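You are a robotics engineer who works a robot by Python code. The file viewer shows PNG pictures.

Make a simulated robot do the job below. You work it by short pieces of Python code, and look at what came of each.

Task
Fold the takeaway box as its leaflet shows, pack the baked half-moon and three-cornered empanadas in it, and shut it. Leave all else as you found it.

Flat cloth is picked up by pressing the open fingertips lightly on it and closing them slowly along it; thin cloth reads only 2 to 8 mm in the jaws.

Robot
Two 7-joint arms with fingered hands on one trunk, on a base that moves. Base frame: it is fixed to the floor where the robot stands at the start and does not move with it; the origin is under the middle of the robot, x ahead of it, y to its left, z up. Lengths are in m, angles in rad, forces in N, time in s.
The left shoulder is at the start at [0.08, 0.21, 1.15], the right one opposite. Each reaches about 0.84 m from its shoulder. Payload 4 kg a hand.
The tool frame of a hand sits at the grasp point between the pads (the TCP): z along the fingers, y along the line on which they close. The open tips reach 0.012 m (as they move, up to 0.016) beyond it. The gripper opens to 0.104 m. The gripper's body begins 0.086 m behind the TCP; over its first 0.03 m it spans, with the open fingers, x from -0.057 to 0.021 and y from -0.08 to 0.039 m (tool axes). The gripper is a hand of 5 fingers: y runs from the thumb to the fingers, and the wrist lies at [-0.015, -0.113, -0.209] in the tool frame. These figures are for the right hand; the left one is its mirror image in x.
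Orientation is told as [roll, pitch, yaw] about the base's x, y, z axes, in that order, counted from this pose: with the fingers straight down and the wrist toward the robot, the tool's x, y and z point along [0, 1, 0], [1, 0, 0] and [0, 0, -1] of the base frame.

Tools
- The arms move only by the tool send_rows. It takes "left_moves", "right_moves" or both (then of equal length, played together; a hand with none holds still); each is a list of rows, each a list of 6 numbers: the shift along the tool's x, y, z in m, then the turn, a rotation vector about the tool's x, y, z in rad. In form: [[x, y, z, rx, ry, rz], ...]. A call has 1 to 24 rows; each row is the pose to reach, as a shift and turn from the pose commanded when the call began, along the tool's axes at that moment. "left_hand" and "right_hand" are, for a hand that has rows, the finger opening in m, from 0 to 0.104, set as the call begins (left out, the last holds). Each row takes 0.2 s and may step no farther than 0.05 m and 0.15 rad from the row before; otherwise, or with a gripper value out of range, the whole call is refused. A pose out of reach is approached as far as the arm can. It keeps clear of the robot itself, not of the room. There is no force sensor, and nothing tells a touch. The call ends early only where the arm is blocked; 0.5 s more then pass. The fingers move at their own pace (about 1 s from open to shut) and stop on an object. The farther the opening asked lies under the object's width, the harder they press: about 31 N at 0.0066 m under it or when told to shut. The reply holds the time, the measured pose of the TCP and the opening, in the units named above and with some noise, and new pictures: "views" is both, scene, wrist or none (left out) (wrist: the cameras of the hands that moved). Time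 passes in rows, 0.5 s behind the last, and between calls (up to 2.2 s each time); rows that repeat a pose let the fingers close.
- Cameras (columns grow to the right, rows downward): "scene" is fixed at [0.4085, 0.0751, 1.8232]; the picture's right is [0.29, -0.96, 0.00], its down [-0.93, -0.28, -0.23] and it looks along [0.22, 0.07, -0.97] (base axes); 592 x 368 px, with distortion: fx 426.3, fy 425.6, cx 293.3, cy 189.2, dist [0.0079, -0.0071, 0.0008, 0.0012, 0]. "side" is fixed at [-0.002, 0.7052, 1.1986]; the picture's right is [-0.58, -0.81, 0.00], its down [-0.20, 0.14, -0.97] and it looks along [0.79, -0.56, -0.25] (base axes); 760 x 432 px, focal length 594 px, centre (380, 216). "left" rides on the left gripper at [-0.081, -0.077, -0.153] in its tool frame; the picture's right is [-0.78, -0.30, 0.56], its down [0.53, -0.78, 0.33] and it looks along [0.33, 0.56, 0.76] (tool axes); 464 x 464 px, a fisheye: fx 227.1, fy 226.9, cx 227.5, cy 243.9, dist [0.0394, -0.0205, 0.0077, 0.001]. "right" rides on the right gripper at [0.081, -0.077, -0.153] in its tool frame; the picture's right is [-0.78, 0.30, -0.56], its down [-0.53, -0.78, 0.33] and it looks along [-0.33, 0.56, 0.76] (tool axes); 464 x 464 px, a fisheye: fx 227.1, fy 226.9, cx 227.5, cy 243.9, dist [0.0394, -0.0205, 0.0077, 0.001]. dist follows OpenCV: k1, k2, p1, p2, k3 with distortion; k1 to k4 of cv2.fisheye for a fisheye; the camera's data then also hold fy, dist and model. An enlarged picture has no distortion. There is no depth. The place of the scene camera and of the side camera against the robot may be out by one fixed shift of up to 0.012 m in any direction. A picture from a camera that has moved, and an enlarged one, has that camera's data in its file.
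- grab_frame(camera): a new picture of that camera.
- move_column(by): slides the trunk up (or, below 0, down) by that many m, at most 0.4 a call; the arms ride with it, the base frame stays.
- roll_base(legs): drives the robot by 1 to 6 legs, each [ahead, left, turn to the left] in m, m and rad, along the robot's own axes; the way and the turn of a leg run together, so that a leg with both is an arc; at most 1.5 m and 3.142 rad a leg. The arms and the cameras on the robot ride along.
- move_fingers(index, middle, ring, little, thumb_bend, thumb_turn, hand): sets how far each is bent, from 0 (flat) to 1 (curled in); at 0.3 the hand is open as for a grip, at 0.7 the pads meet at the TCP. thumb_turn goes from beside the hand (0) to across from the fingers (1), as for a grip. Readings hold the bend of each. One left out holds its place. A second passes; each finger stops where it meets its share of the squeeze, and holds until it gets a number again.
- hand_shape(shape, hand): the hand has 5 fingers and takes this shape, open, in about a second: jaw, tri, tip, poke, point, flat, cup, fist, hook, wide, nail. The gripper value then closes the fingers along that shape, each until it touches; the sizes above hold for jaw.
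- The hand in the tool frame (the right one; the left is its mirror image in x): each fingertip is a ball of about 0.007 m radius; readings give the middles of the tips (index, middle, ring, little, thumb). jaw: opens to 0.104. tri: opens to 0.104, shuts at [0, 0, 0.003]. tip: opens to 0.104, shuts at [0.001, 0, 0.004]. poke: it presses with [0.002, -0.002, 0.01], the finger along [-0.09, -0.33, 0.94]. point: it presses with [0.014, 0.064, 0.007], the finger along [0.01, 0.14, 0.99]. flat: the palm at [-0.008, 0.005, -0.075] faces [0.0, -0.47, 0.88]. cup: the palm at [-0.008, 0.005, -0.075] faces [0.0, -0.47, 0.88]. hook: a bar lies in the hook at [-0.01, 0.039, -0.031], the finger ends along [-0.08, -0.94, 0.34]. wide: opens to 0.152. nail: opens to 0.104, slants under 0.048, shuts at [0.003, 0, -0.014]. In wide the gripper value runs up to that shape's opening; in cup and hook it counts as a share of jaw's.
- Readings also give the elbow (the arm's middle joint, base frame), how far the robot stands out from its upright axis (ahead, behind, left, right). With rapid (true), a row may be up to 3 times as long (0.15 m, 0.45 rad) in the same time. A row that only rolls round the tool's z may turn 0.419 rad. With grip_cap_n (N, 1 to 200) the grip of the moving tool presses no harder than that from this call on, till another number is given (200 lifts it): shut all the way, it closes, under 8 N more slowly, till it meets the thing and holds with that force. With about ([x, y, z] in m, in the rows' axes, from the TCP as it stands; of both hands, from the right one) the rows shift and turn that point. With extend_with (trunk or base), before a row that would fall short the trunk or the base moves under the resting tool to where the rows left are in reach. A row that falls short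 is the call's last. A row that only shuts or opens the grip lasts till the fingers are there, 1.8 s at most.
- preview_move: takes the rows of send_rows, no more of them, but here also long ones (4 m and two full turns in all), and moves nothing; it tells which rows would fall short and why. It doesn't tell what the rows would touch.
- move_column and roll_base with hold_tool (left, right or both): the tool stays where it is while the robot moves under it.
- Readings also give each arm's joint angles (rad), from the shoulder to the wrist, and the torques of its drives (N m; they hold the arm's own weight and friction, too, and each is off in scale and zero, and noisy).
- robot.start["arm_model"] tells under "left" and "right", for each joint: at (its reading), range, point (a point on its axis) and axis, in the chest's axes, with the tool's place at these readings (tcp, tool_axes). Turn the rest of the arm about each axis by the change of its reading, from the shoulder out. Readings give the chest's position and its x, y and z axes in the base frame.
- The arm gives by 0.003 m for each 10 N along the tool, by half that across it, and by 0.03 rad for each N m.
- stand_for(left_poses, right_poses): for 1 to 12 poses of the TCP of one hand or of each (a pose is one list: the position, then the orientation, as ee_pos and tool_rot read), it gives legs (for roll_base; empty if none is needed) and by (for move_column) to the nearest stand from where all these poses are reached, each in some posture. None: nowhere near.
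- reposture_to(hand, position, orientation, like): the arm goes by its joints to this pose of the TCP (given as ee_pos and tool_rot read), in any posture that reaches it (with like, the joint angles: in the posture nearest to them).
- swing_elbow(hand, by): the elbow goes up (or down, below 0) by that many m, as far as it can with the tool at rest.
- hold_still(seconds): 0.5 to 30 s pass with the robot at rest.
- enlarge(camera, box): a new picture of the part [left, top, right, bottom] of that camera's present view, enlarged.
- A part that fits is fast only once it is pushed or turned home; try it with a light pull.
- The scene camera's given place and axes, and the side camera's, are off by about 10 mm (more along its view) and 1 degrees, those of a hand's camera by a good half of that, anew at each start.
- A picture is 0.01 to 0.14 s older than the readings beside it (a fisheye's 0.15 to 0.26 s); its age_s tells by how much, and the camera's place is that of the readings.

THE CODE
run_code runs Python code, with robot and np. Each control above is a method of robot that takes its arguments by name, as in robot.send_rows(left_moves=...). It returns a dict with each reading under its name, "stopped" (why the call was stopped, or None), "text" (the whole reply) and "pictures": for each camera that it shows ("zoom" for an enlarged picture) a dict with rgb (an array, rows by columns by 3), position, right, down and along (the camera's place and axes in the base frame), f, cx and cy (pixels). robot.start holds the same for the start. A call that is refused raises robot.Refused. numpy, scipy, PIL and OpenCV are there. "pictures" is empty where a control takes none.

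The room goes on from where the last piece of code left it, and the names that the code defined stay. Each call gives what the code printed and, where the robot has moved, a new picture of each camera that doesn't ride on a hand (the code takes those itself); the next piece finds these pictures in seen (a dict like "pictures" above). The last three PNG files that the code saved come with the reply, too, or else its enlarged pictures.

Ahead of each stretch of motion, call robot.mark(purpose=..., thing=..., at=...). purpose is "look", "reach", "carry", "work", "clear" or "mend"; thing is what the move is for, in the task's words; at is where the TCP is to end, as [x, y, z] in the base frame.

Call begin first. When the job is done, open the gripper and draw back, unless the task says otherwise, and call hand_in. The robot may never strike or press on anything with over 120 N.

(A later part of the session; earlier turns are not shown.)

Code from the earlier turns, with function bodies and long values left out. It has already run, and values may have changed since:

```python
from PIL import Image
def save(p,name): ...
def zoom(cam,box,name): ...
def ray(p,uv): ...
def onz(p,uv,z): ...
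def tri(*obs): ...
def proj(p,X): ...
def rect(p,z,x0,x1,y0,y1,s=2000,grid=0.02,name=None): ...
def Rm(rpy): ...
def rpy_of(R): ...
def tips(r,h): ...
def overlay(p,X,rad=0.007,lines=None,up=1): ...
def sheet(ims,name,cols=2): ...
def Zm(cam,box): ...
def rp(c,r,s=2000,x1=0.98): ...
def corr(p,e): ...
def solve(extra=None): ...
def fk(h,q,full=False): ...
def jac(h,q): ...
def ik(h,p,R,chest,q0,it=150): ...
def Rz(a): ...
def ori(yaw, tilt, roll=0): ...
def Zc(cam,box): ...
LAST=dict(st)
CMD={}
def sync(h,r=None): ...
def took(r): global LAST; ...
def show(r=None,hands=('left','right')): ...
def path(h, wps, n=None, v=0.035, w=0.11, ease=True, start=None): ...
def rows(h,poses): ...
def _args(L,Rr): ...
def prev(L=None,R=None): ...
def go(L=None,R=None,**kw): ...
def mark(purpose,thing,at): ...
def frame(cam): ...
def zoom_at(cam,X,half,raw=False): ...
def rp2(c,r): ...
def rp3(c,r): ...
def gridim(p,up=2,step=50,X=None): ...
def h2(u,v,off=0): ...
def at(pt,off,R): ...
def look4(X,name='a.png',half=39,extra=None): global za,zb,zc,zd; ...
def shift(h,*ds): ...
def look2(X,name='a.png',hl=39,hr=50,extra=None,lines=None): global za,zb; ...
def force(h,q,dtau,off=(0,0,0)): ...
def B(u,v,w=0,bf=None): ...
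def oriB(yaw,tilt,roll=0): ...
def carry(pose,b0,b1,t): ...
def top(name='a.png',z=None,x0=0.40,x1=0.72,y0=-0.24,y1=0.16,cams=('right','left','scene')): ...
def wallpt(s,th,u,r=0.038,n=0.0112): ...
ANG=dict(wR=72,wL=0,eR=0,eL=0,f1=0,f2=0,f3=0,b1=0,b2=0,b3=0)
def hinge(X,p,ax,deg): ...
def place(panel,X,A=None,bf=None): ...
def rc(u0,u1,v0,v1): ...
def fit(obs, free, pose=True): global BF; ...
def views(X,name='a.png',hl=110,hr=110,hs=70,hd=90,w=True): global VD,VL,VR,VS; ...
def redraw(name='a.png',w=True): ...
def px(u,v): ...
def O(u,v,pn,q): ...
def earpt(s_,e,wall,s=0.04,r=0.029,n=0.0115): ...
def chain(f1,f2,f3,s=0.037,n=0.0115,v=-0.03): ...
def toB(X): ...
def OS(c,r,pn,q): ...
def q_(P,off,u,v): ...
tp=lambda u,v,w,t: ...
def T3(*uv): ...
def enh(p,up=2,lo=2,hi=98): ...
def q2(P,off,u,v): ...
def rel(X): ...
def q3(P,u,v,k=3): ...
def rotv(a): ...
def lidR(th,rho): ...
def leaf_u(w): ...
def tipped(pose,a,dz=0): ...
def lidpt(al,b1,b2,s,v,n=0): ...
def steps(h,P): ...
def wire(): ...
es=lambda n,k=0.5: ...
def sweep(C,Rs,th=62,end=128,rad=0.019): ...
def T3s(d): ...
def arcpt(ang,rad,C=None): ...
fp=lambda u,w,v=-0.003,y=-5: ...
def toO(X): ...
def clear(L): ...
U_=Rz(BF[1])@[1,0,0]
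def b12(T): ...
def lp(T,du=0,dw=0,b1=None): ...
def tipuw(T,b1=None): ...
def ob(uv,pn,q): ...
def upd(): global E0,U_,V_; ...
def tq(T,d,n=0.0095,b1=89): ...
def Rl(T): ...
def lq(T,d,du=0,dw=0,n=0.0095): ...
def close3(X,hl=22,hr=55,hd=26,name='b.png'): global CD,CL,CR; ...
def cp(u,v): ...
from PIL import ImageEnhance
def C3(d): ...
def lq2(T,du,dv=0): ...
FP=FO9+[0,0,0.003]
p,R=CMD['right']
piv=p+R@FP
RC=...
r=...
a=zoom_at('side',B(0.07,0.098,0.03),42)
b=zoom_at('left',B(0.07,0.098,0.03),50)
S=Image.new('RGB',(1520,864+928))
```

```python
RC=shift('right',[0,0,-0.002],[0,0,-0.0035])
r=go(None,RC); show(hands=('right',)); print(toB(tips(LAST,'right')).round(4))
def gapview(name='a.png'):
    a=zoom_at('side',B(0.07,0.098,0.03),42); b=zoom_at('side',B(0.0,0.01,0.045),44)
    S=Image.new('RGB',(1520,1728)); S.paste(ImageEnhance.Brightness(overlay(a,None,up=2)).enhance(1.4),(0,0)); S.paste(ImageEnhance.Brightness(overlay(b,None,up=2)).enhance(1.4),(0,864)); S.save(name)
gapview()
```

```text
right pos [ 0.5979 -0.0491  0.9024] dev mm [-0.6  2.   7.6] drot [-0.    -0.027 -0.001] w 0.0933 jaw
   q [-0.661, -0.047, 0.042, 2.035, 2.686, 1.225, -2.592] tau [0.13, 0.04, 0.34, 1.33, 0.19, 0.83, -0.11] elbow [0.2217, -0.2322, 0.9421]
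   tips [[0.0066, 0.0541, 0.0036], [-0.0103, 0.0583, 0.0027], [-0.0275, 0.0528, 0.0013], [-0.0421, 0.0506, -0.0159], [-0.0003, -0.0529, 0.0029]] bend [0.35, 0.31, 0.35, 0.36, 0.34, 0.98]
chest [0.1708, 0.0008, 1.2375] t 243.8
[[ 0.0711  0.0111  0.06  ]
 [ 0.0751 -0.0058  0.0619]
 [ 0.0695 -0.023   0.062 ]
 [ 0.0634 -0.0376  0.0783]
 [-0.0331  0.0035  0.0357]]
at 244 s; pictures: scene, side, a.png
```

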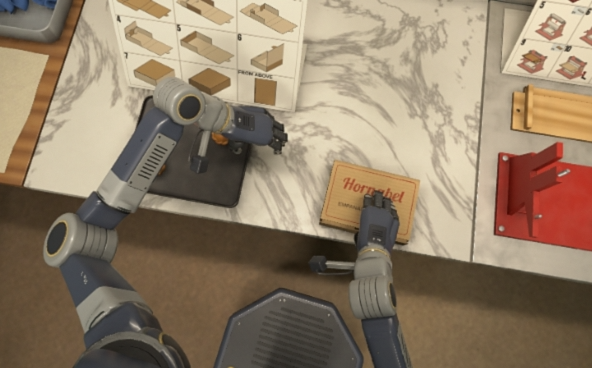

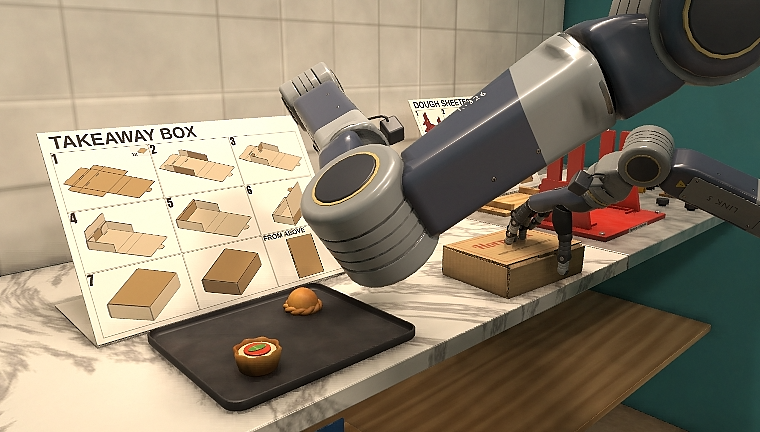

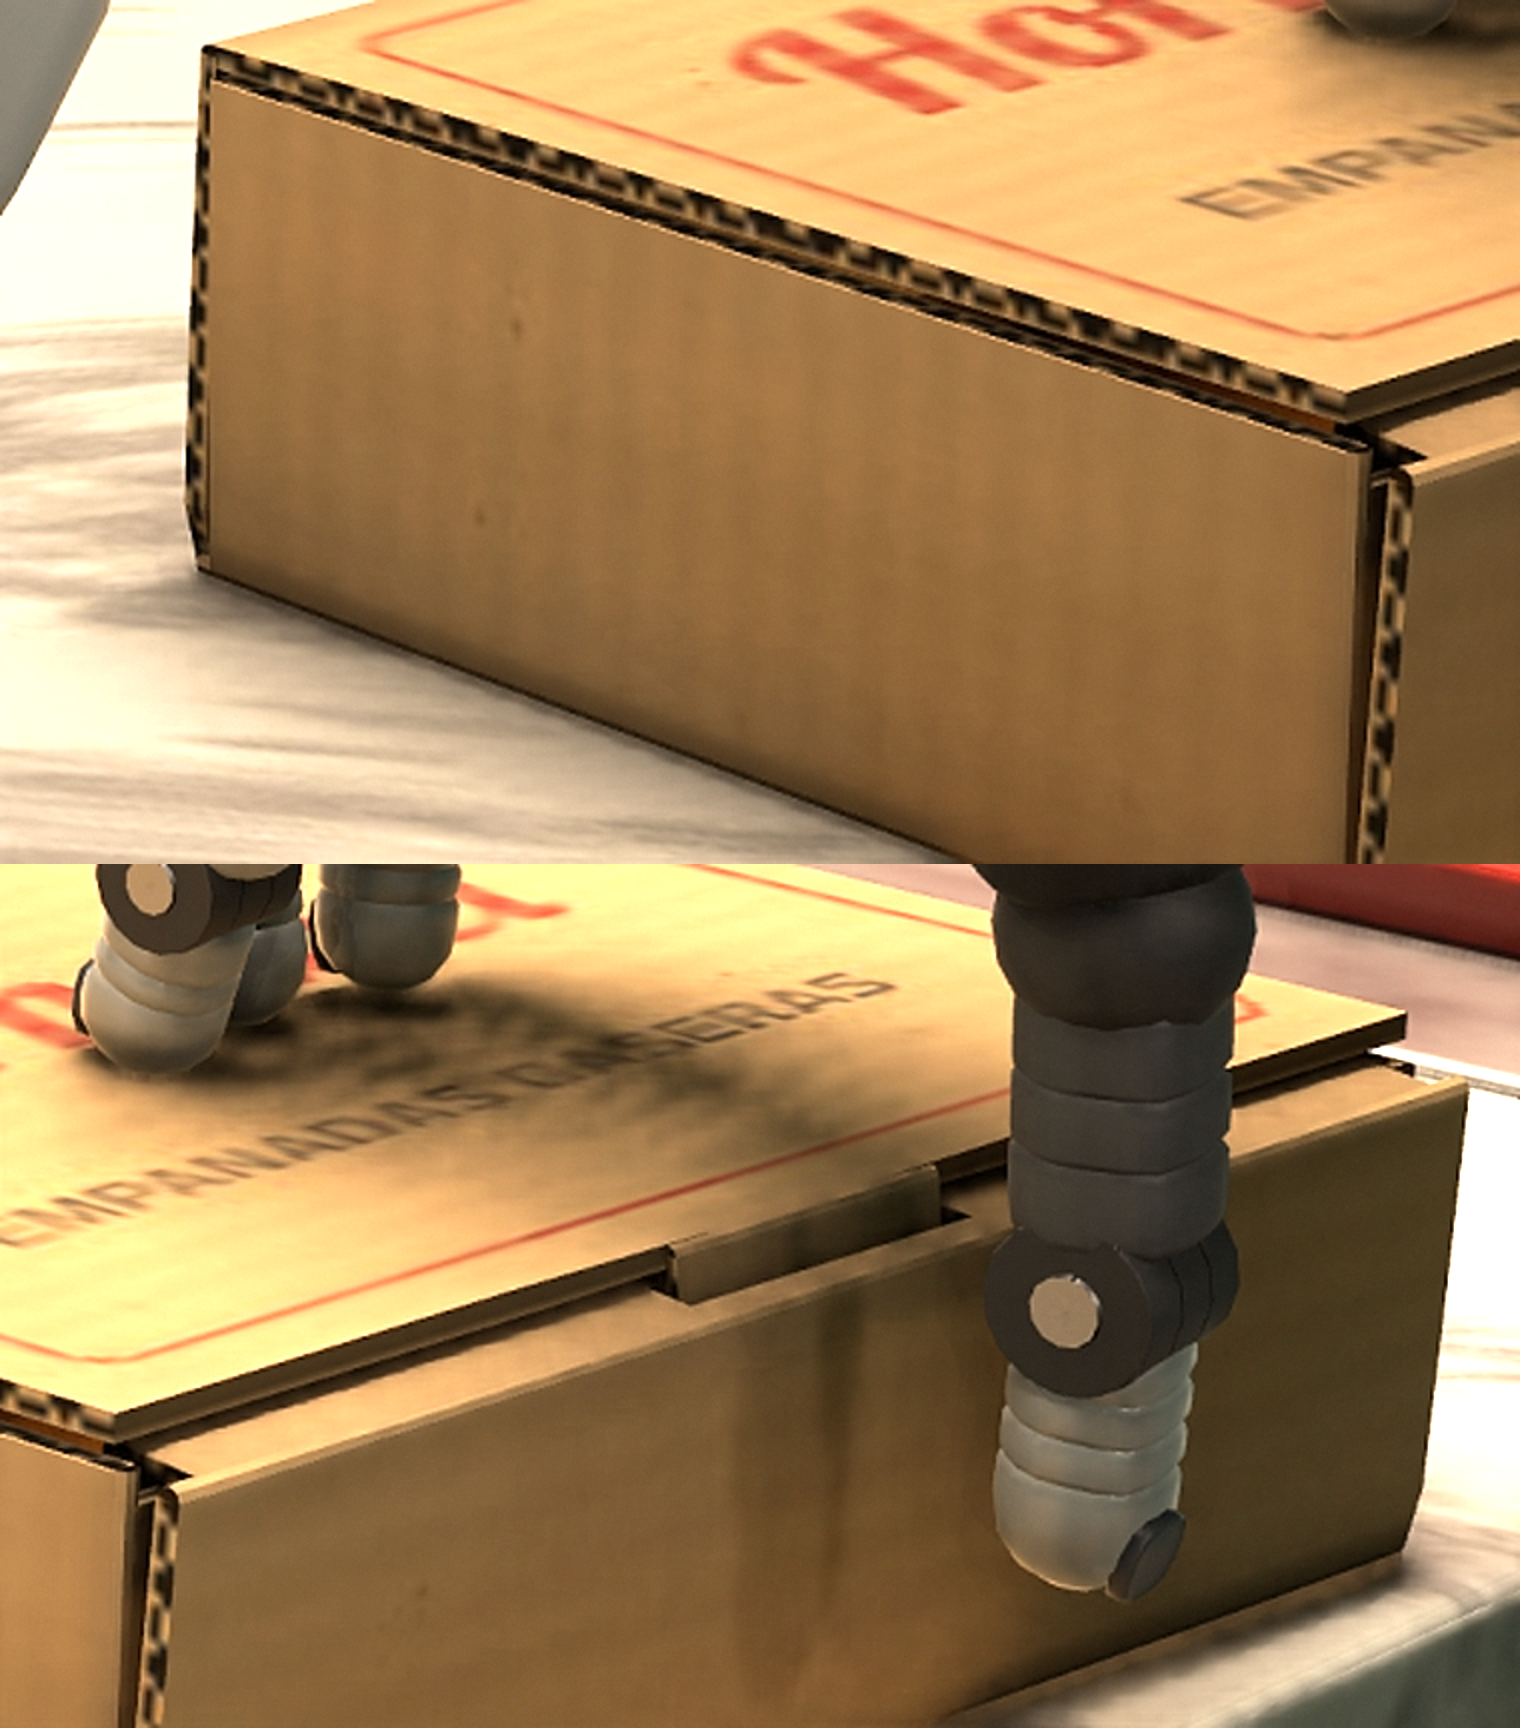

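```python
p,R=CMD['right']
pe=np.array([0.53,-0.19,1.02])
RC=[(p+[0,0,0.006],R),(p+[0,0,0.014],R)]
RC+=path('right',[(p+[-0.004,-0.003,0.05],oriB(0,13)),(p+[-0.025,-0.04,0.095],ori(0,18)),(pe,ori(-6,25))],n=8,start=RC[-1])
print(steps('right',RC)); r=prev(None,RC)
if 'every row is in reach' in r['text']:
    mark('clear','takeaway box',pe)
    r=go(None,RC); show(hands=('right',))
    gapview('b.png'); views(B(0.06,0,0.03),hl=70,hr=130,hs=70,hd=80,w=False)
```

```text
(np.float64(0.033), 0.053)
right hand would fall short: row 9, 10 (row 9: the arm would meet the robot's body; short by 0.026 m and 0.035 rad; the last pose is in reach with the trunk moved by 0.05 m; with extend_with the robot looks for a place from which the rows are in reach)
right fingertips at the last pose, as now bent (base frame): [[0.581, -0.188, 1.039], [0.582, -0.205, 1.042], [0.575, -0.221, 1.042], [0.565, -0.234, 1.056], [0.483, -0.184, 0.995]]
at 244 s; pictures: scene, side
```

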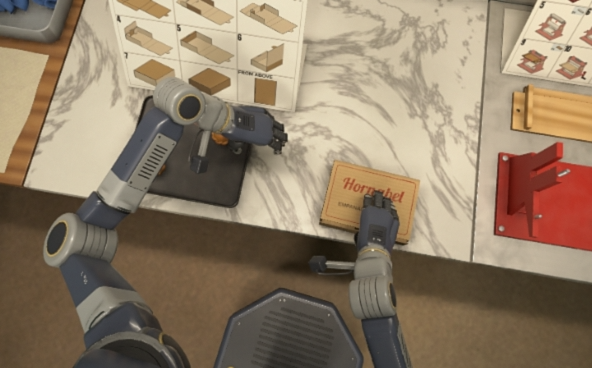

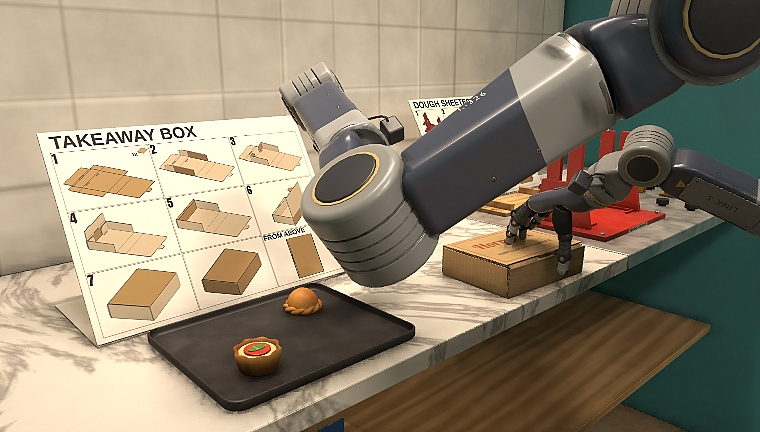

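```python
p,R=CMD['right']
pe=np.array([0.595,-0.185,1.035])
RC=[(p+[0,0,0.006],R),(p+[0,0,0.014],R)]
RC+=path('right',[(p+[-0.002,-0.003,0.05],oriB(0,13)),(p+[-0.003,-0.04,0.10],ori(0,19)),(pe,ori(-6,27))],n=8,start=RC[-1])
print(steps('right',RC)); r=prev(None,RC)
if 'every row is in reach' in r['text']:
    mark('clear','takeaway box',pe)
    r=go(None,RC); show(hands=('right',))
    gapview('b.png'); views(B(0.06,0,0.03),hl=70,hr=130,hs=70,hd=80,w=False)
```

```text
(np.float64(0.032), 0.059)
every row is in reach
right fingertips at the last pose, as now bent (base frame): [[0.645, -0.183, 1.056], [0.646, -0.2, 1.059], [0.639, -0.216, 1.059], [0.628, -0.229, 1.073], [0.549, -0.179, 1.008]]
right pos [ 0.5943 -0.183   1.0353] dev mm [-0.7  2.   0.3] drot [-0.001 -0.001  0.003] w 0.0917 jaw
   q [-0.436, -0.094, 0.227, 2.464, 2.859, 1.288, -2.899] tau [-0.22, 2.61, 0.18, 4.86, -0.47, -0.94, -0.09] elbow [0.2069, -0.2248, 0.9412]
   tips [[0.0064, 0.0523, 0.0036], [-0.0115, 0.0517, 0.004], [-0.0277, 0.0517, 0.001], [-0.0421, 0.0506, -0.0159], [-0.0003, -0.0529, 0.0029]] bend [0.35, 0.35, 0.35, 0.36, 0.34, 0.98]
chest [0.1718, 0.0013, 1.2379] t 246.5
at 246 s; pictures: scene, side, b.png, a.png
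```

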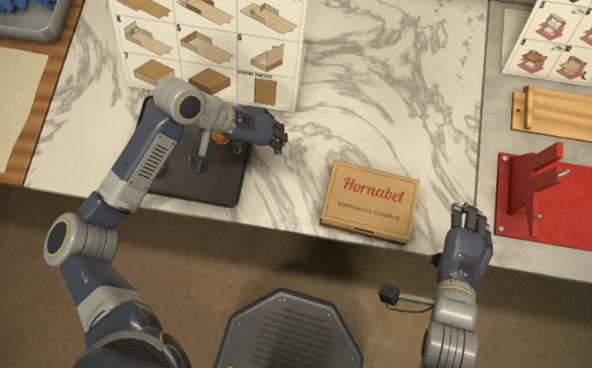

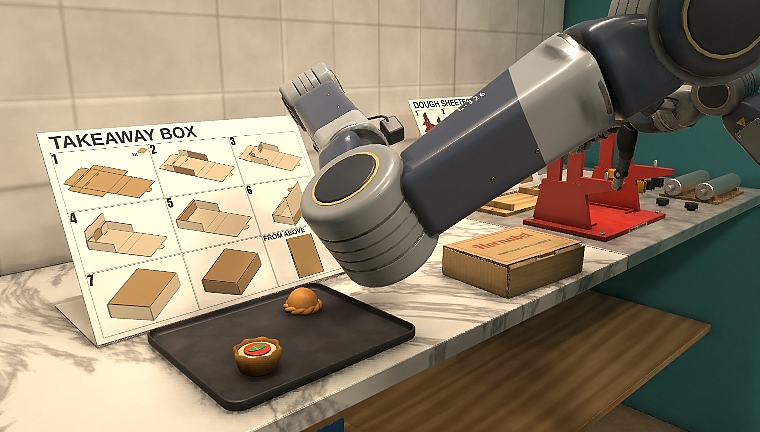

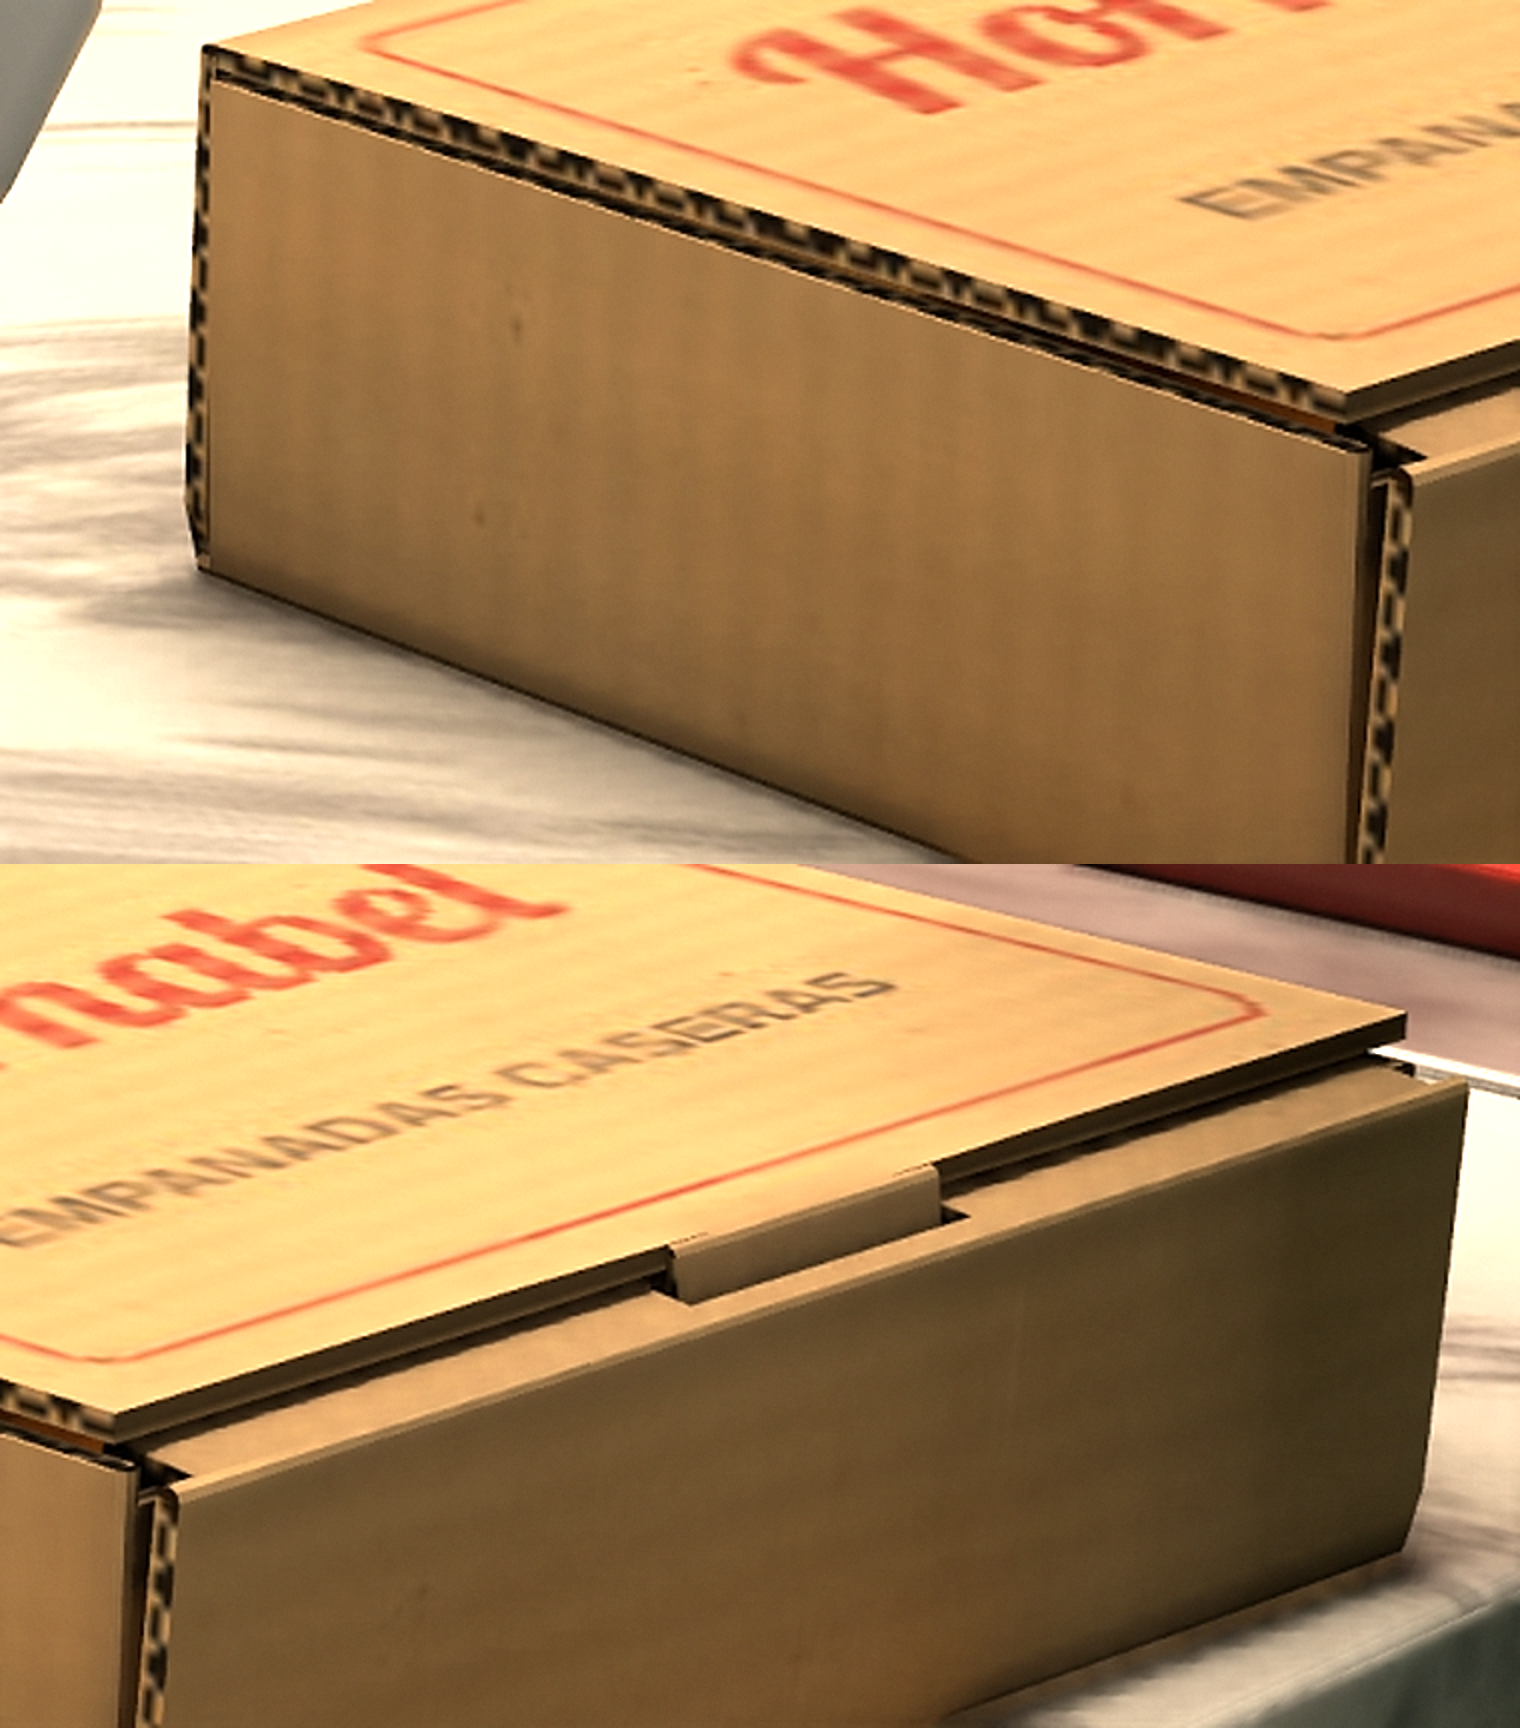

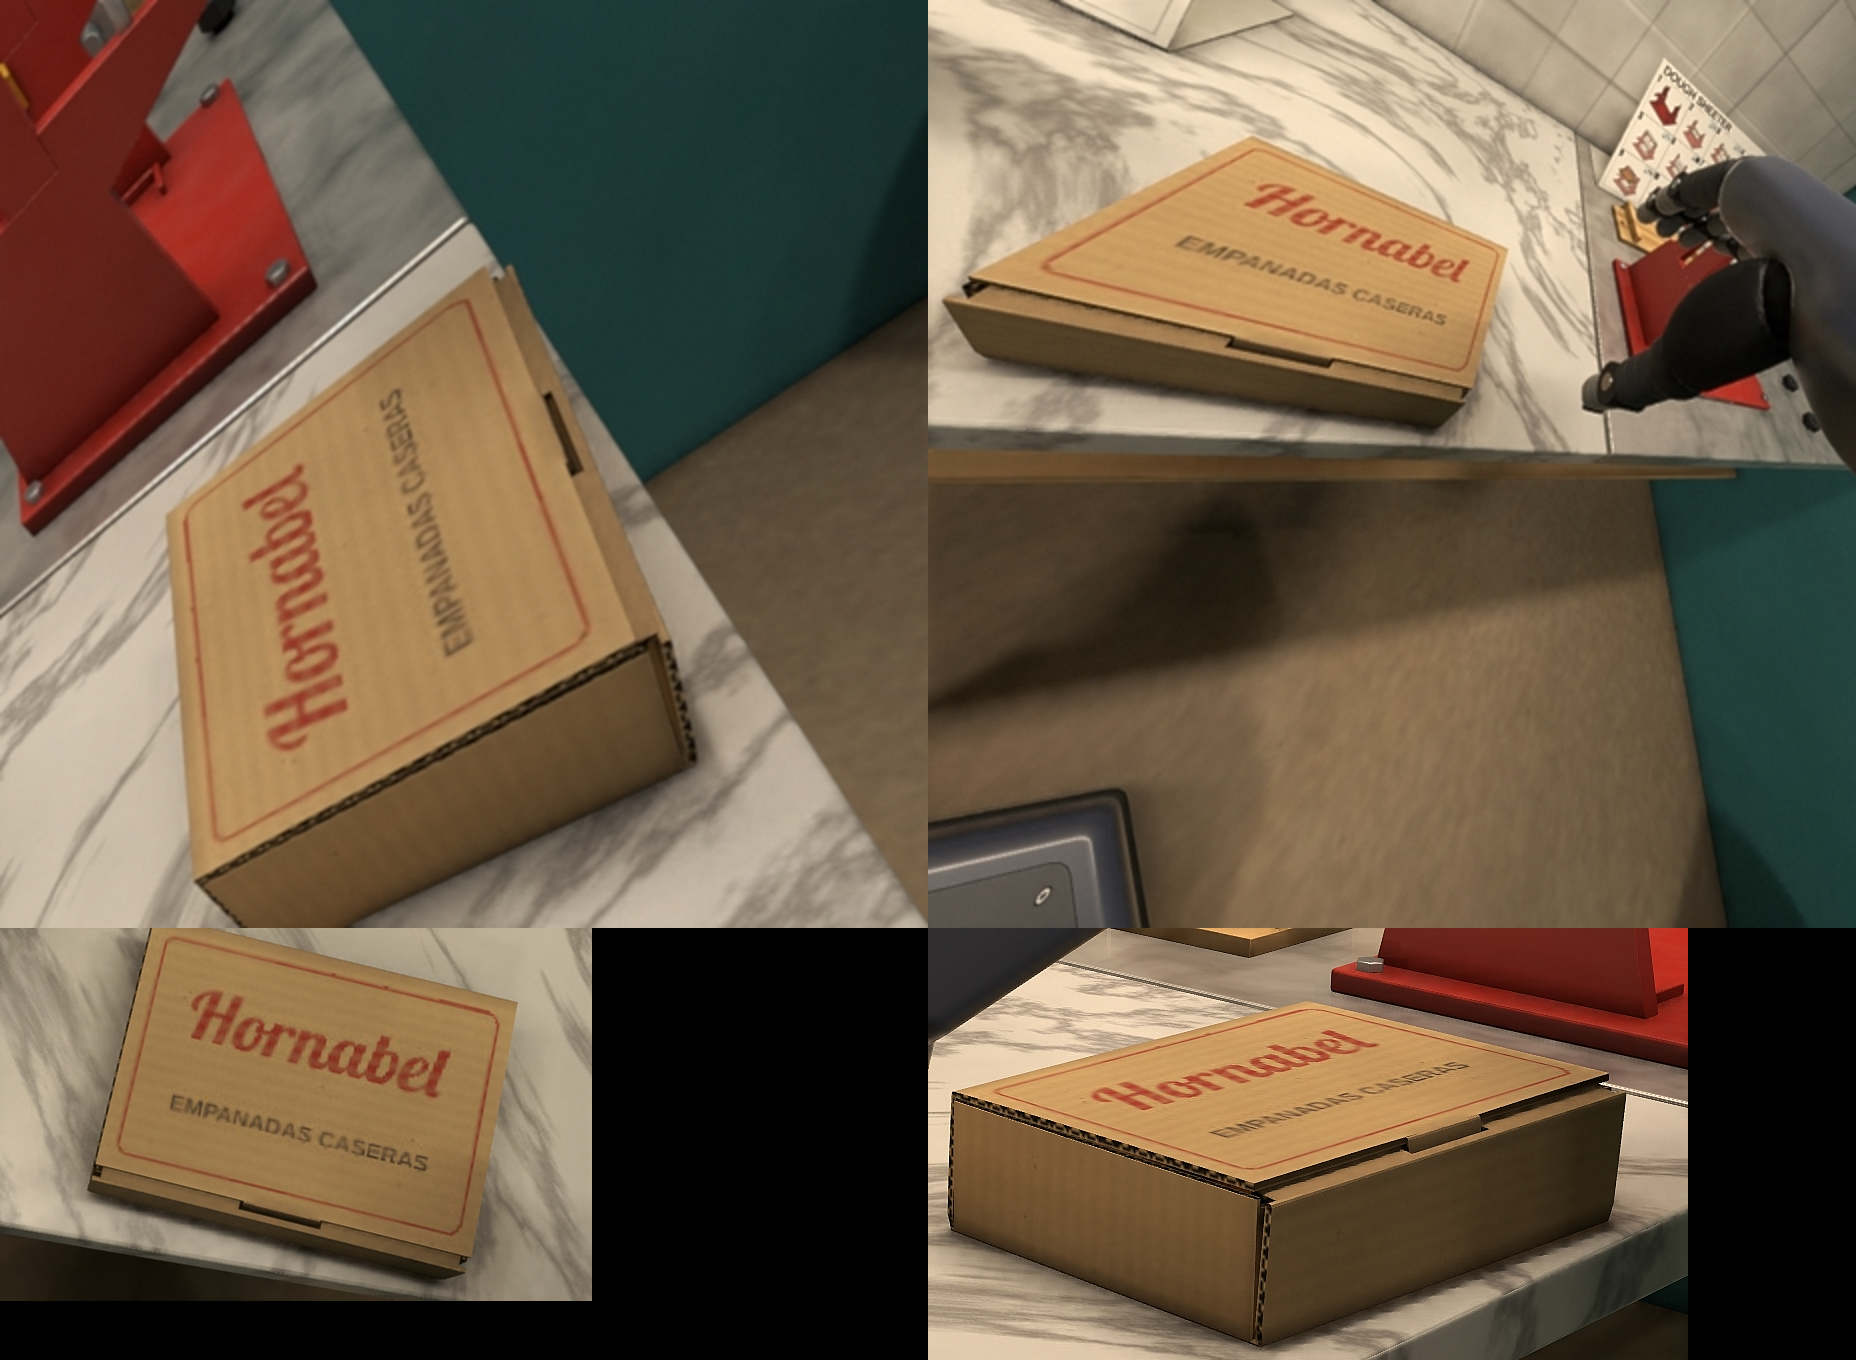

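```python
S=Image.new('RGB',(1900,1130))
P0=robot.start['pictures']
for j,(P) in enumerate((P0,{c:robot.grab_frame(camera=c)['pictures'][c] for c in('scene','side')})):
    S.paste(Image.fromarray(np.asarray(P['scene']['rgb']).astype(np.uint8)).resize((950,590),Image.BICUBIC),(950*j,0))
    S.paste(Image.fromarray(np.asarray(P['side']['rgb']).astype(np.uint8)).resize((950,540),Image.BICUBIC),(950*j,590))
S.save('a.png')
```

```text
at 246 s; pictures: a.png
```

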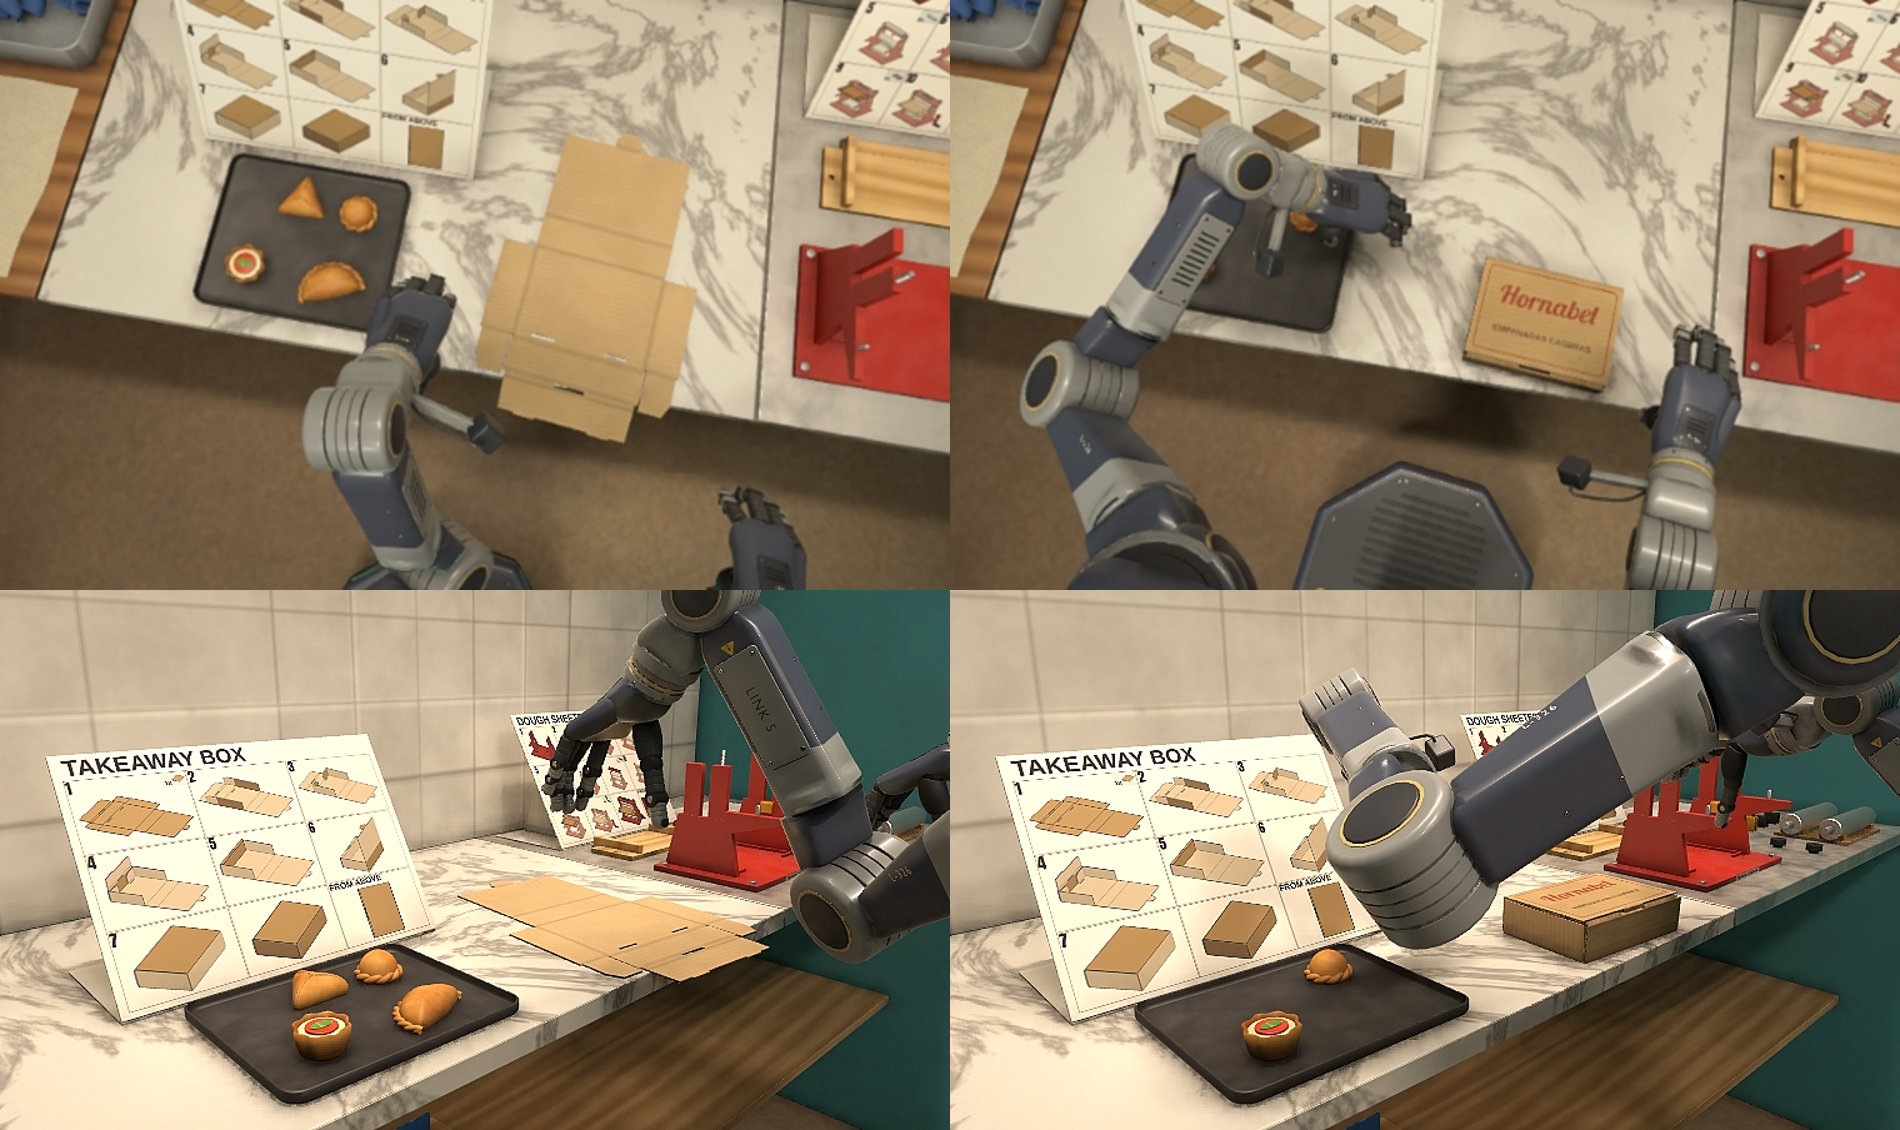

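Request:
hand_in()

```text
Handed in.
```

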